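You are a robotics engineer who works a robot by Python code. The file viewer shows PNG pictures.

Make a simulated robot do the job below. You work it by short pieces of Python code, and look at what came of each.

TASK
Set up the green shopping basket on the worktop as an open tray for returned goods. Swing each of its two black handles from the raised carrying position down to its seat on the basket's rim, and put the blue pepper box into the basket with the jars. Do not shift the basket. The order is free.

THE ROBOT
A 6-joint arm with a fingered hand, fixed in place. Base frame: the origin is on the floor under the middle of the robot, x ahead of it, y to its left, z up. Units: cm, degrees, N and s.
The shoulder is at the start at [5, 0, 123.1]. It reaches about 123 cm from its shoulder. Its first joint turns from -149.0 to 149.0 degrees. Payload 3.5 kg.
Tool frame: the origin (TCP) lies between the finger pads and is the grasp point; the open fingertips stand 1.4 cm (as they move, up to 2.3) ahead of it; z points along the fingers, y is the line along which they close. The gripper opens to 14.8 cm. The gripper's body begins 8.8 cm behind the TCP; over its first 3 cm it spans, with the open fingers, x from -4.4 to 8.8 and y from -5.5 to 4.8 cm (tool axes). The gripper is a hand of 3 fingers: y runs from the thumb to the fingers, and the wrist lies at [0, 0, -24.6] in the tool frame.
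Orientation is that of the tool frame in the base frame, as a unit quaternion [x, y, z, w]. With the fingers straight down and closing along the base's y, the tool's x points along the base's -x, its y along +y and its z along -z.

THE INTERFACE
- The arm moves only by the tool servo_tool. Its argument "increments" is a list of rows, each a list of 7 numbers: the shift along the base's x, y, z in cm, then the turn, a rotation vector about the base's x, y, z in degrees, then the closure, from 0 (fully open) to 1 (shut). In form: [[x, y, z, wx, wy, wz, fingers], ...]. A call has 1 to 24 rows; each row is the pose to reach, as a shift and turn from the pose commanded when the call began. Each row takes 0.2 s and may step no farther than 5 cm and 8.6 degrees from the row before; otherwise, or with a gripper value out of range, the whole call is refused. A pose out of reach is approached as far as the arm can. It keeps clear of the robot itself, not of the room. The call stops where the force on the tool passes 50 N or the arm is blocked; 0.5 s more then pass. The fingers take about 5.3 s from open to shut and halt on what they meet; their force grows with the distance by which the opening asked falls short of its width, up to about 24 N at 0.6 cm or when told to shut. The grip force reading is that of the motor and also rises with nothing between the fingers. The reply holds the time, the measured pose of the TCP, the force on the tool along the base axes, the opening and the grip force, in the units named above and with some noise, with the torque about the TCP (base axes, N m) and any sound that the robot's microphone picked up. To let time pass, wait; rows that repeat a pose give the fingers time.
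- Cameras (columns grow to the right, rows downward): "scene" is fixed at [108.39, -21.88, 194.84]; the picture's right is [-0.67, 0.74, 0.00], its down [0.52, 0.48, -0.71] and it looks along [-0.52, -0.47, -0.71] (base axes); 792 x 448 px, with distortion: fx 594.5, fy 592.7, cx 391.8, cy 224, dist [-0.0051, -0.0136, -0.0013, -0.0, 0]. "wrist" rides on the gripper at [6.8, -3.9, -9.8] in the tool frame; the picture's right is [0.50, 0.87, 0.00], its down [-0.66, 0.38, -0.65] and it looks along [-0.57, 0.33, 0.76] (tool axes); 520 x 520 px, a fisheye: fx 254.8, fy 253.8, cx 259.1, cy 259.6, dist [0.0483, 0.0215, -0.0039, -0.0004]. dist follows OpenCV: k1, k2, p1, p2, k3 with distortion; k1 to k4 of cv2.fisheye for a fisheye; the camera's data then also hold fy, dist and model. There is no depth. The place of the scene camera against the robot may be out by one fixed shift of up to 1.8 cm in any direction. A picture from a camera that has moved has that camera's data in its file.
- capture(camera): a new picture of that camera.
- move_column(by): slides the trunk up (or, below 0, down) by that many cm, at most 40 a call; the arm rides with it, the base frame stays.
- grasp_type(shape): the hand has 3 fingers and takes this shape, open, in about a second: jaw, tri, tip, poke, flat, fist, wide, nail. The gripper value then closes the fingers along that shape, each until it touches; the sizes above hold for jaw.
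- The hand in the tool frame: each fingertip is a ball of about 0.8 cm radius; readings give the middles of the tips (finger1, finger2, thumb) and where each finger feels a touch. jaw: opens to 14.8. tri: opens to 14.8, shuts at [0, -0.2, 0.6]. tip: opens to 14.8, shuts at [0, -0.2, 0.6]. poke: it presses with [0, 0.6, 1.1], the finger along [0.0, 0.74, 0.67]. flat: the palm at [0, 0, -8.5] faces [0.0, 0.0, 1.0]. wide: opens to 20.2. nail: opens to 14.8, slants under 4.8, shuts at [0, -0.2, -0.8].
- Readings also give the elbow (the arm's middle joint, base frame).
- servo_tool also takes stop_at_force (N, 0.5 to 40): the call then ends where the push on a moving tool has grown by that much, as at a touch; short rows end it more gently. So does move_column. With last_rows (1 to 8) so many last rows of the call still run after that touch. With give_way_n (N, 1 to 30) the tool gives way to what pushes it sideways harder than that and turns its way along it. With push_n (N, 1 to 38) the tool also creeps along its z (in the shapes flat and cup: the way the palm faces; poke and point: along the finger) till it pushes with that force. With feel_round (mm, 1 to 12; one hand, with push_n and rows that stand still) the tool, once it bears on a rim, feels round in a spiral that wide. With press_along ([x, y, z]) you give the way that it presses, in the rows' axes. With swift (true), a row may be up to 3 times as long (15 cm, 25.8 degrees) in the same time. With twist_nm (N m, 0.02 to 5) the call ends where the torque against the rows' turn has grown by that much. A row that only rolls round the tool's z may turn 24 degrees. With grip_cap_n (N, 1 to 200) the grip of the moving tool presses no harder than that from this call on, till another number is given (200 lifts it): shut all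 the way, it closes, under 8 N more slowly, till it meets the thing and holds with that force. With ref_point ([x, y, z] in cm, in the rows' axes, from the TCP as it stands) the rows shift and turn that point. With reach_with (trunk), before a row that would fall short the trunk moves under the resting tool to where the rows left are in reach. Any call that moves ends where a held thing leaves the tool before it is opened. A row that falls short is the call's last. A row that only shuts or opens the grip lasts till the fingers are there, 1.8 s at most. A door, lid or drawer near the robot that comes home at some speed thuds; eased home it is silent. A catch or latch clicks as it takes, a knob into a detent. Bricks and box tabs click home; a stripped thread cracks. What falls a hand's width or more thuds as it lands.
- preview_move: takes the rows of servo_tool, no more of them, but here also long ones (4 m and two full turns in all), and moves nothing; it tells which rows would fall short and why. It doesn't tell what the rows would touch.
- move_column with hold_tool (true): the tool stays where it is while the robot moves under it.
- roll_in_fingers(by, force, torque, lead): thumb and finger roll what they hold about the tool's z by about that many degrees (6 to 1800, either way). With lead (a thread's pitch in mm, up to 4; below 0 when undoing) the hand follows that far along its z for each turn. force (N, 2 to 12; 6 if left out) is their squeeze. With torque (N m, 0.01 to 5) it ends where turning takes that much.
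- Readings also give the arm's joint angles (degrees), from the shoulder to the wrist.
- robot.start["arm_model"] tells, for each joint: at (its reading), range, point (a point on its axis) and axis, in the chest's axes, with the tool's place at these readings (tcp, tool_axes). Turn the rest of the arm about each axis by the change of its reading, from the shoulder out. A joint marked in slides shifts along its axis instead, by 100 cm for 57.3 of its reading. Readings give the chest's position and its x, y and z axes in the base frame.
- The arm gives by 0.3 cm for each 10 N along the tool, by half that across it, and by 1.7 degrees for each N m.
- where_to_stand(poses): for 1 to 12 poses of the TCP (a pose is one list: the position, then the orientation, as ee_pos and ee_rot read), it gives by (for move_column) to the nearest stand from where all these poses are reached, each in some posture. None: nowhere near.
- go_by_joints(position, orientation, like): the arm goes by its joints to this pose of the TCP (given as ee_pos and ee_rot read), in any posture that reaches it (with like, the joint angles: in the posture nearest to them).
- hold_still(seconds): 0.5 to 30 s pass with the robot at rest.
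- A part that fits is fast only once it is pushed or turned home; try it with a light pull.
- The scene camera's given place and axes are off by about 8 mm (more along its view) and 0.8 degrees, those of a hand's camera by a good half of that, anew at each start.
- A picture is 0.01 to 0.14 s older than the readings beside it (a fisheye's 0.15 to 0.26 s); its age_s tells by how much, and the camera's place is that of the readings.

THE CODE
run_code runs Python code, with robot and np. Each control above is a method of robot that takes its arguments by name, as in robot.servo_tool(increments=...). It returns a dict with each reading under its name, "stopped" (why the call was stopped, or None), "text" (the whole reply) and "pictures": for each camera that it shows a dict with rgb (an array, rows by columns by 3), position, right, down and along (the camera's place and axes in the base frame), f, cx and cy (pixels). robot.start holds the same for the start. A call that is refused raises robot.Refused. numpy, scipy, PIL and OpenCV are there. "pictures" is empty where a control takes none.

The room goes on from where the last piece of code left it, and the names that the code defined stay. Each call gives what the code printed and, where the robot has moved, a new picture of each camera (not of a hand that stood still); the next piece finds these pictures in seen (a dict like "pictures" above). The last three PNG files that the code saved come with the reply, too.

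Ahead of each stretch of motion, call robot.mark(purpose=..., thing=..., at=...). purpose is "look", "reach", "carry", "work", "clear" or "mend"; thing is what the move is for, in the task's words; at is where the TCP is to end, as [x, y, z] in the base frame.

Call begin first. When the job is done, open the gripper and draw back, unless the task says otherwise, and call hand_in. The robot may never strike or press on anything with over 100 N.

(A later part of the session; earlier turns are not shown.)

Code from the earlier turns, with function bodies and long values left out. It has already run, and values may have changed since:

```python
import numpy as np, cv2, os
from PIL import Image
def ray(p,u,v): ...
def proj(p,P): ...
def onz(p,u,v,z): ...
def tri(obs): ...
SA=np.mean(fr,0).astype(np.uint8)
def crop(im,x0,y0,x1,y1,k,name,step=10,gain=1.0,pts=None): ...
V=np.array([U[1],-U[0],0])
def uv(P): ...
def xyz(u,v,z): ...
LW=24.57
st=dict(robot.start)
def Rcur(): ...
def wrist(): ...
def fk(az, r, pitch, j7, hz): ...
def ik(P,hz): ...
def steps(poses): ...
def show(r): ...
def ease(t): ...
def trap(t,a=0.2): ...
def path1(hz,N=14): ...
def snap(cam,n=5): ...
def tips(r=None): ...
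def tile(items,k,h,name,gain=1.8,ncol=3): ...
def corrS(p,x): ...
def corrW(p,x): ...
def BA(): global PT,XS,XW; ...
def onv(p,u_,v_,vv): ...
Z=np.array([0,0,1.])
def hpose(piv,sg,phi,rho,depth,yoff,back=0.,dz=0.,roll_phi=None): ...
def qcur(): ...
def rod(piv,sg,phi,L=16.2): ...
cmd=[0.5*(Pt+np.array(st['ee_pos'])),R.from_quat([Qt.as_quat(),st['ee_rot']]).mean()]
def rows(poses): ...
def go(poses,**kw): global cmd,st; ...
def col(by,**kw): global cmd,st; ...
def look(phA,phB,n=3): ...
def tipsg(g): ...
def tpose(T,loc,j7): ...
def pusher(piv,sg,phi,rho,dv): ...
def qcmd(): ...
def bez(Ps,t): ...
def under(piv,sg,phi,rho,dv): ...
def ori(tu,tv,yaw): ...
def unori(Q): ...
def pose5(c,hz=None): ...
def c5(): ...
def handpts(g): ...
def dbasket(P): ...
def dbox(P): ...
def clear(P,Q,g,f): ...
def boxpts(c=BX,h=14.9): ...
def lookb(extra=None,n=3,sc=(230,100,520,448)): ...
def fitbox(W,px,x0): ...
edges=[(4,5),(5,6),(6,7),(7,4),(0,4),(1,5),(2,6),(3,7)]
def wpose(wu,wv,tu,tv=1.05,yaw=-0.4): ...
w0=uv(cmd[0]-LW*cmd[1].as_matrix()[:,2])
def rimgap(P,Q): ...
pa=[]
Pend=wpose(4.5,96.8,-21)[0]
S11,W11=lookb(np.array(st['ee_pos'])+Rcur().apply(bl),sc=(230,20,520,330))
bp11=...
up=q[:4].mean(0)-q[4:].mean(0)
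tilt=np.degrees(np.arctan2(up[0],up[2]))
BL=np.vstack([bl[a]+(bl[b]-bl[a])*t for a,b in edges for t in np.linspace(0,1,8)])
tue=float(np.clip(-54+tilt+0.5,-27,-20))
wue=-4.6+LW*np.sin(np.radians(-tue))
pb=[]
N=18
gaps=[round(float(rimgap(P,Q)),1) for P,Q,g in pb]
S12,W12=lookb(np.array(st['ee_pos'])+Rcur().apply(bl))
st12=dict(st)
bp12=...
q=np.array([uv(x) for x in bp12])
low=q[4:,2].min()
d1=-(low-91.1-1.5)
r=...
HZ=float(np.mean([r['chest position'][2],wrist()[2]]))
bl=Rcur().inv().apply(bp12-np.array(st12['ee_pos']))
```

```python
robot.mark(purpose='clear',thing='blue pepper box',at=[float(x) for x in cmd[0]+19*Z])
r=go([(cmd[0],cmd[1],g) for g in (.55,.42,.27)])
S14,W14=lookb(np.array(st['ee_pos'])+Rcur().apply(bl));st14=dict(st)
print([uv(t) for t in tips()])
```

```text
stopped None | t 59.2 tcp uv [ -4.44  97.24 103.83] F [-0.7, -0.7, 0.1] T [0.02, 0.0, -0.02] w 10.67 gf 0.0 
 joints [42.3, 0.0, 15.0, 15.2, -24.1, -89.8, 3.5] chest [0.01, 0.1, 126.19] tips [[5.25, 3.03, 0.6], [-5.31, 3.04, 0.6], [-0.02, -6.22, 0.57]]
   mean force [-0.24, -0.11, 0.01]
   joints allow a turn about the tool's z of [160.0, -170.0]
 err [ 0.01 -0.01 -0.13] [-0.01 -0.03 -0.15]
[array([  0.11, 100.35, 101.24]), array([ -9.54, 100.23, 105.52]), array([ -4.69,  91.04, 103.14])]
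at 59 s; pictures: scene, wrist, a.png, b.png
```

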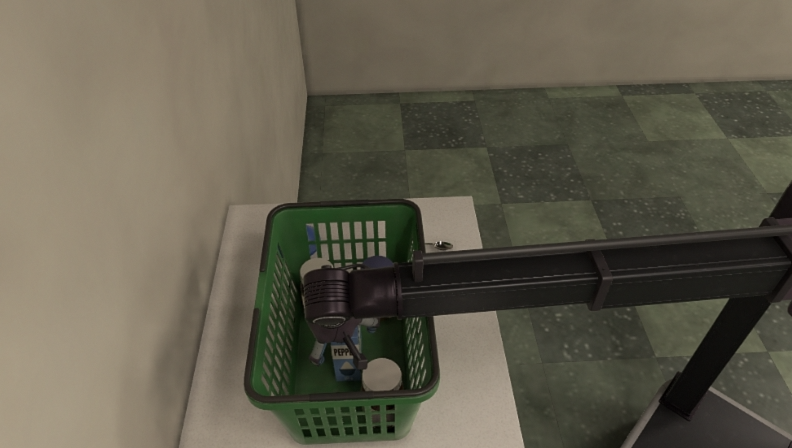

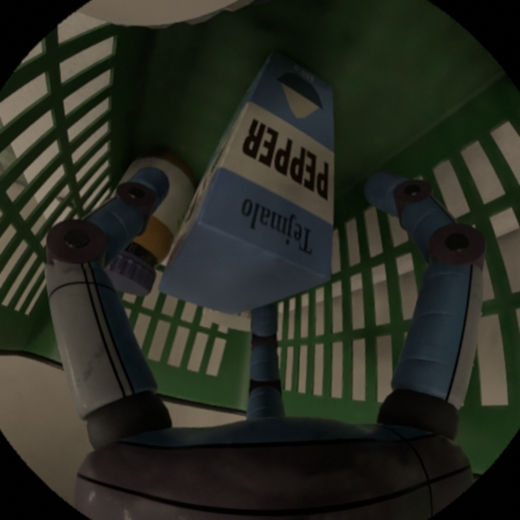

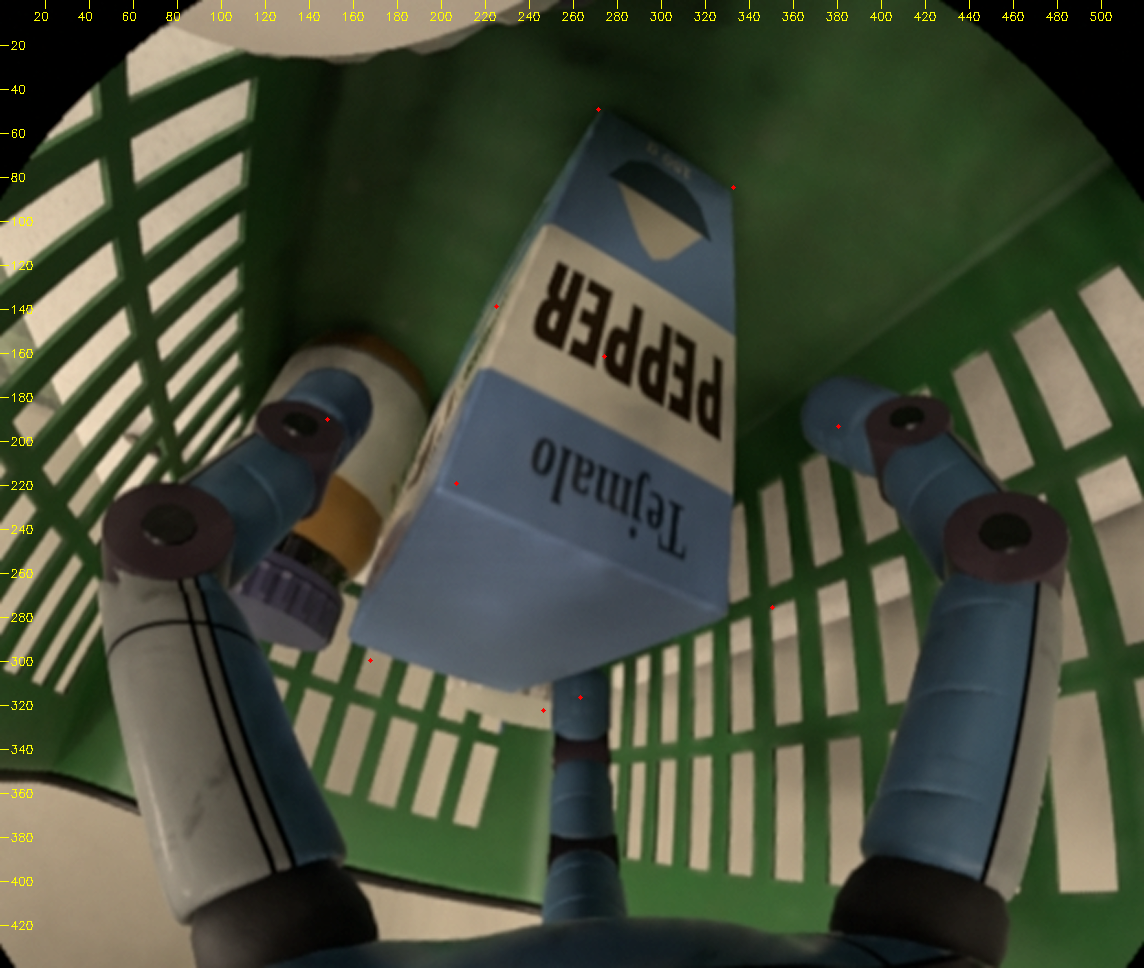

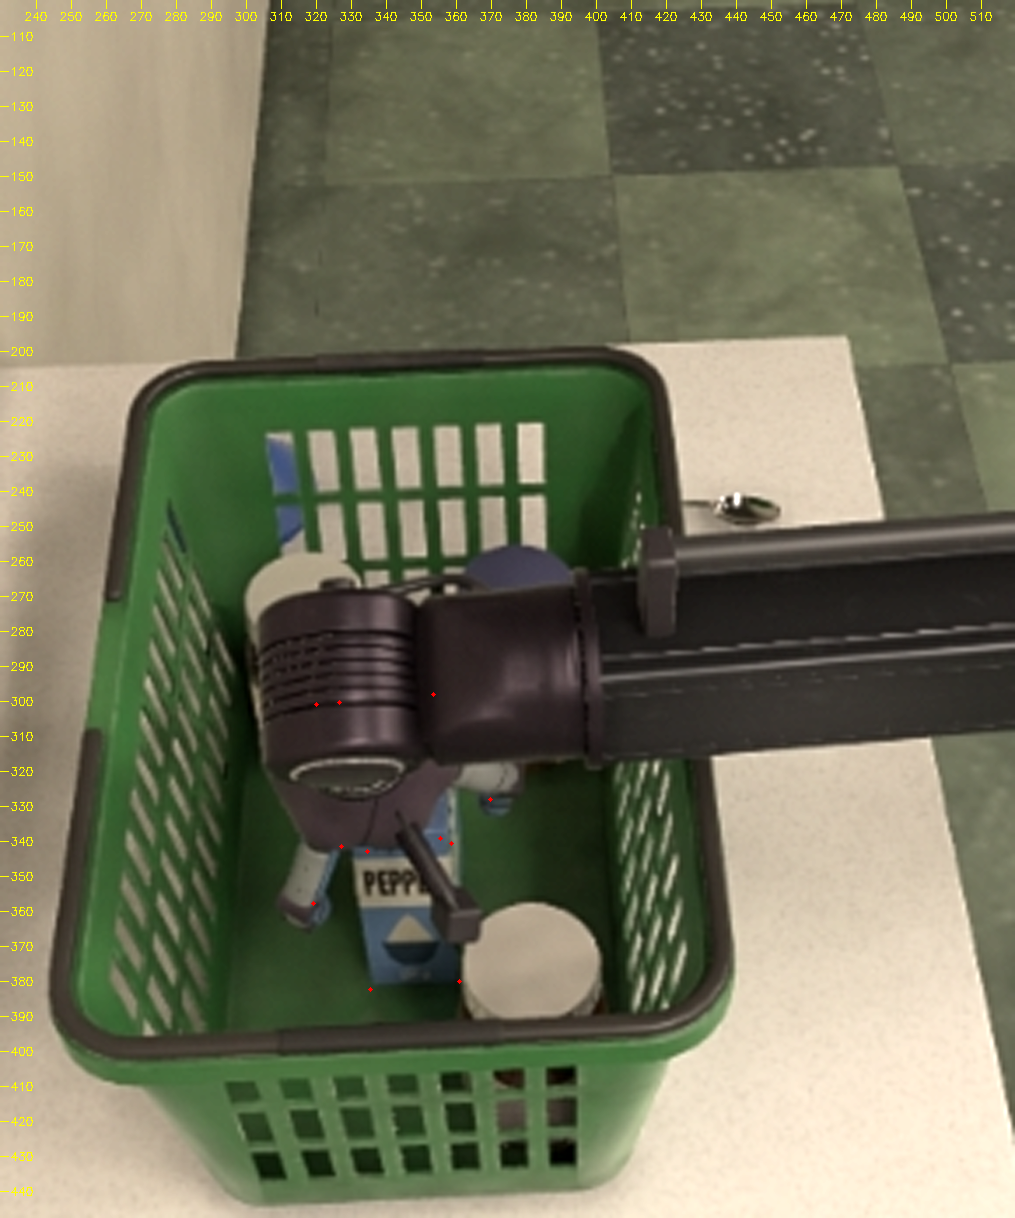

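```python
c0=c5();ce=np.array([-2,64,-10,15,0.])
robot.mark(purpose='clear',thing='blue pepper box',at=[float(x) for x in pose5(ce,145.2)[0]])
r=col(18.9)
HZ=float((cmd[0]-LW*cmd[1].as_matrix()[:,2])[2]);print(HZ)
if r['stopped'] is None:
    N=11;pr=[(*pose5(c0+(ce-c0)*trap(i/N,.25)),0.27*(1-i/N)) for i in range(1,N+1)]
    cl=[round(float(clear(P,Q,g,dbasket)),1) for P,Q,g in pr];print(steps(pr),cl);assert min(cl)>3
    r=go(pr)
SF=snap('scene',6);WF=snap('wrist',4)
crop(SF['rgb'],225,170,480,448,4.2,'a.png',gain=1.6)
crop(WF['rgb'],0,0,520,440,2.2,'b.png',step=20,gain=1.6)
g0=cv2.cvtColor(SA,cv2.COLOR_RGB2GRAY).astype(np.float32);g1=cv2.cvtColor(SF['rgb'],cv2.COLOR_RGB2GRAY).astype(np.float32)
for n,(x0,y0,x1,y1) in dict(basket_end=(285,408,405,446),basket_side=(262,290,296,385),jar1=(298,254,338,296),jar2=(358,252,398,296),jar3=(366,354,404,386)).items():
    print(n,cv2.phaseCorrelate(g0[y0:y1,x0:x1].copy(),g1[y0:y1,x0:x1].copy()))
Image.fromarray(np.clip(np.abs(g0-g1)[150:,200:520]*4,0,255).astype(np.uint8)).resize((960,894)).save('c.png')
```

```text
stopped None | t 61.8 tcp uv [ -4.39  97.17 122.79] F [-0.1, -0.3, 0.4] T [-0.01, 0.02, -0.03] w 10.67 gf 0.0 
 joints [42.3, 0.0, 15.0, 15.2, -24.0, -89.8, 3.5] chest [-0.01, 0.02, 145.26] tips [[5.25, 3.03, 0.6], [-5.31, 3.04, 0.6], [-0.02, -6.22, 0.57]]
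145.30365309001408
(np.float64(4.04658839730489), np.float64(2.3393311471763907)) [4.4, 4.3, 4.2, 4.3, 4.3, 4.5, 4.9, 7.1, 10.0, 11.9, 12.5]
stopped None | t 64.7 tcp uv [ -2.01  63.89 121.91] F [0.1, -0.1, -0.1] T [0.03, -0.01, 0.0] w 14.8 gf 0.2 
 joints [43.2, 0.0, 3.8, 4.0, -11.2, -75.3, 3.9] chest [-0.13, 0.01, 145.15] tips [[7.06, 4.15, 0.62], [-7.15, 4.1, 0.63], [-0.07, -8.24, 0.59]]
   joints allow a turn about the tool's z of [160.0, -170.0]
 err [-0.01 -0.11 -0.03] [-0.45  0.04 -0.04]
basket_end ((-0.03543354676552468, 0.07969855914384993), 0.9288608757654826)
basket_side ((0.023470842656898583, 0.04694297882451792), 0.9134882873407116)
jar1 ((-0.11449470910971726, 0.4870973945490462), 0.975757568942176)
jar2 ((0.03583307713928008, 0.46942958458148354), 0.9974320146772596)
jar3 ((0.006568476537591295, 0.013697288109263184), 1.008236675709486)
at 65 s; pictures: scene, wrist, a.png, b.png, c.png
```

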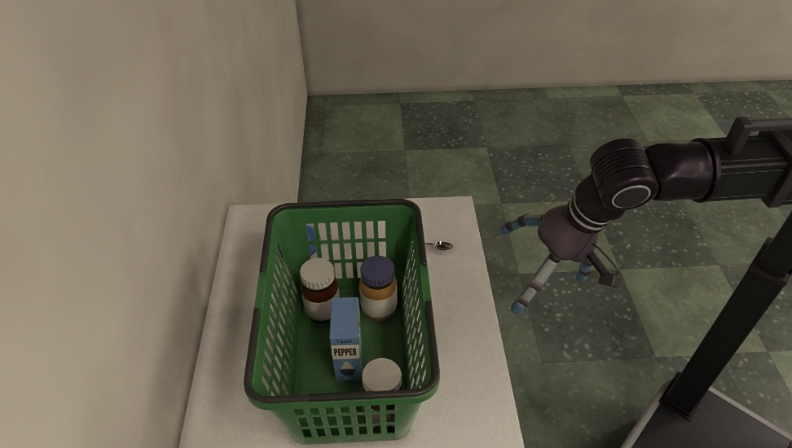

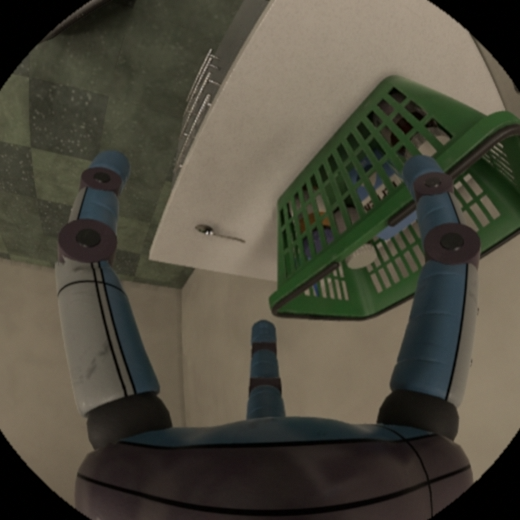

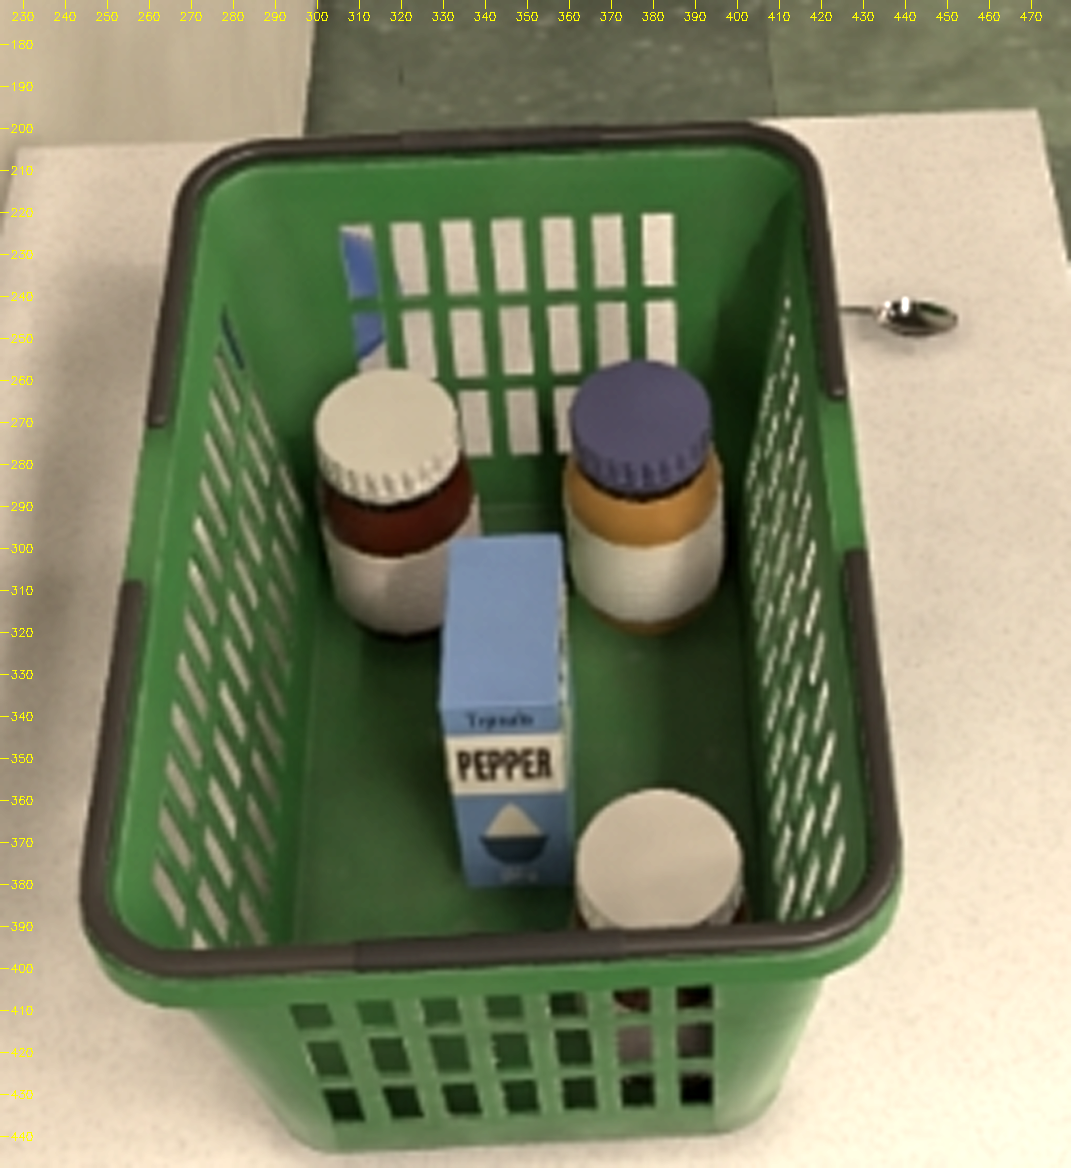

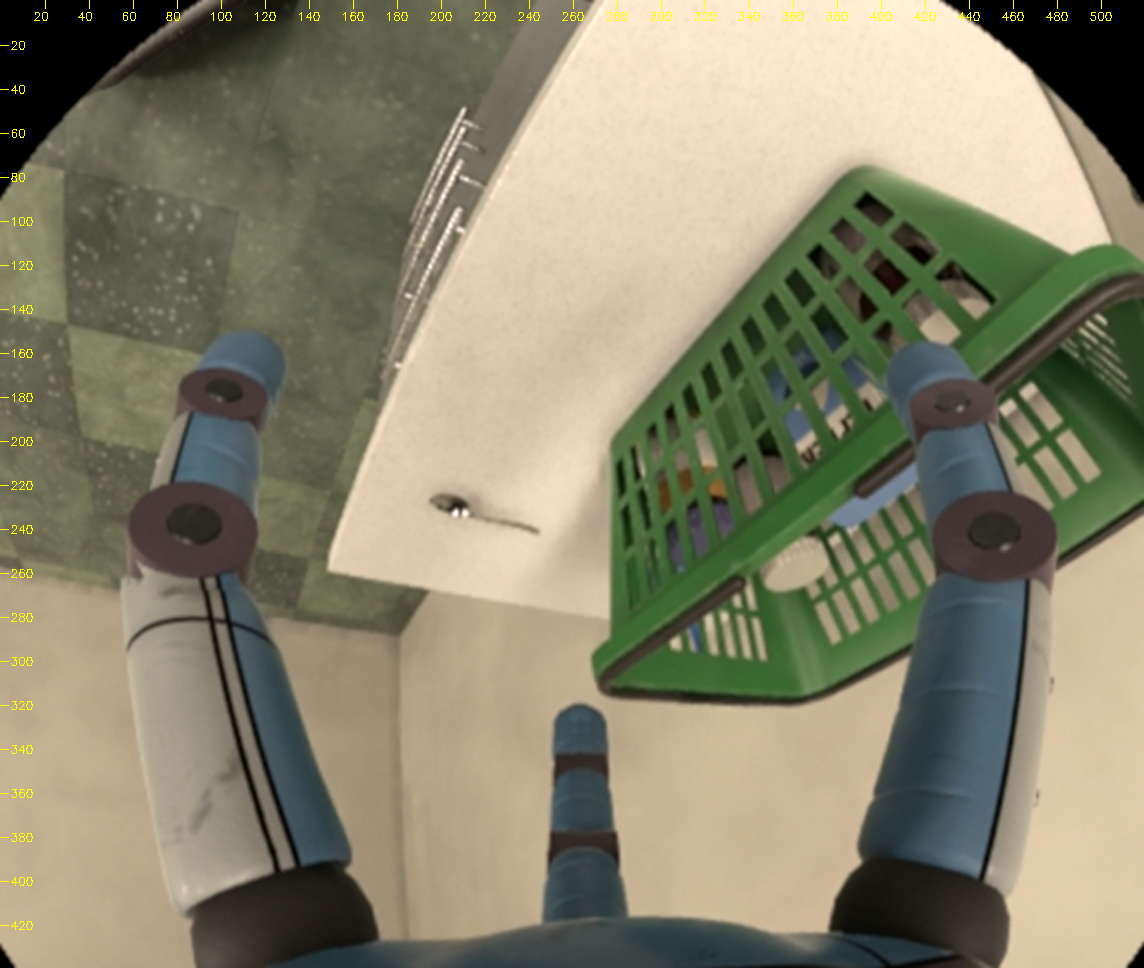

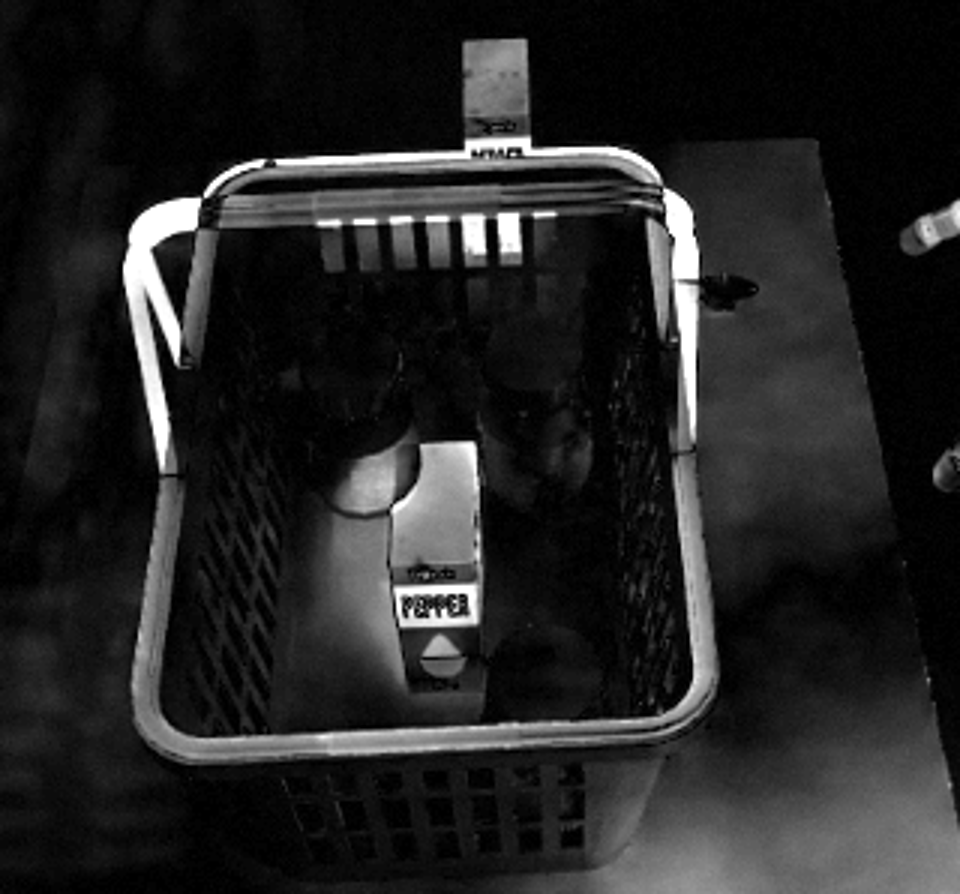

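Request:
hand_in()

```text
Handed in.
```

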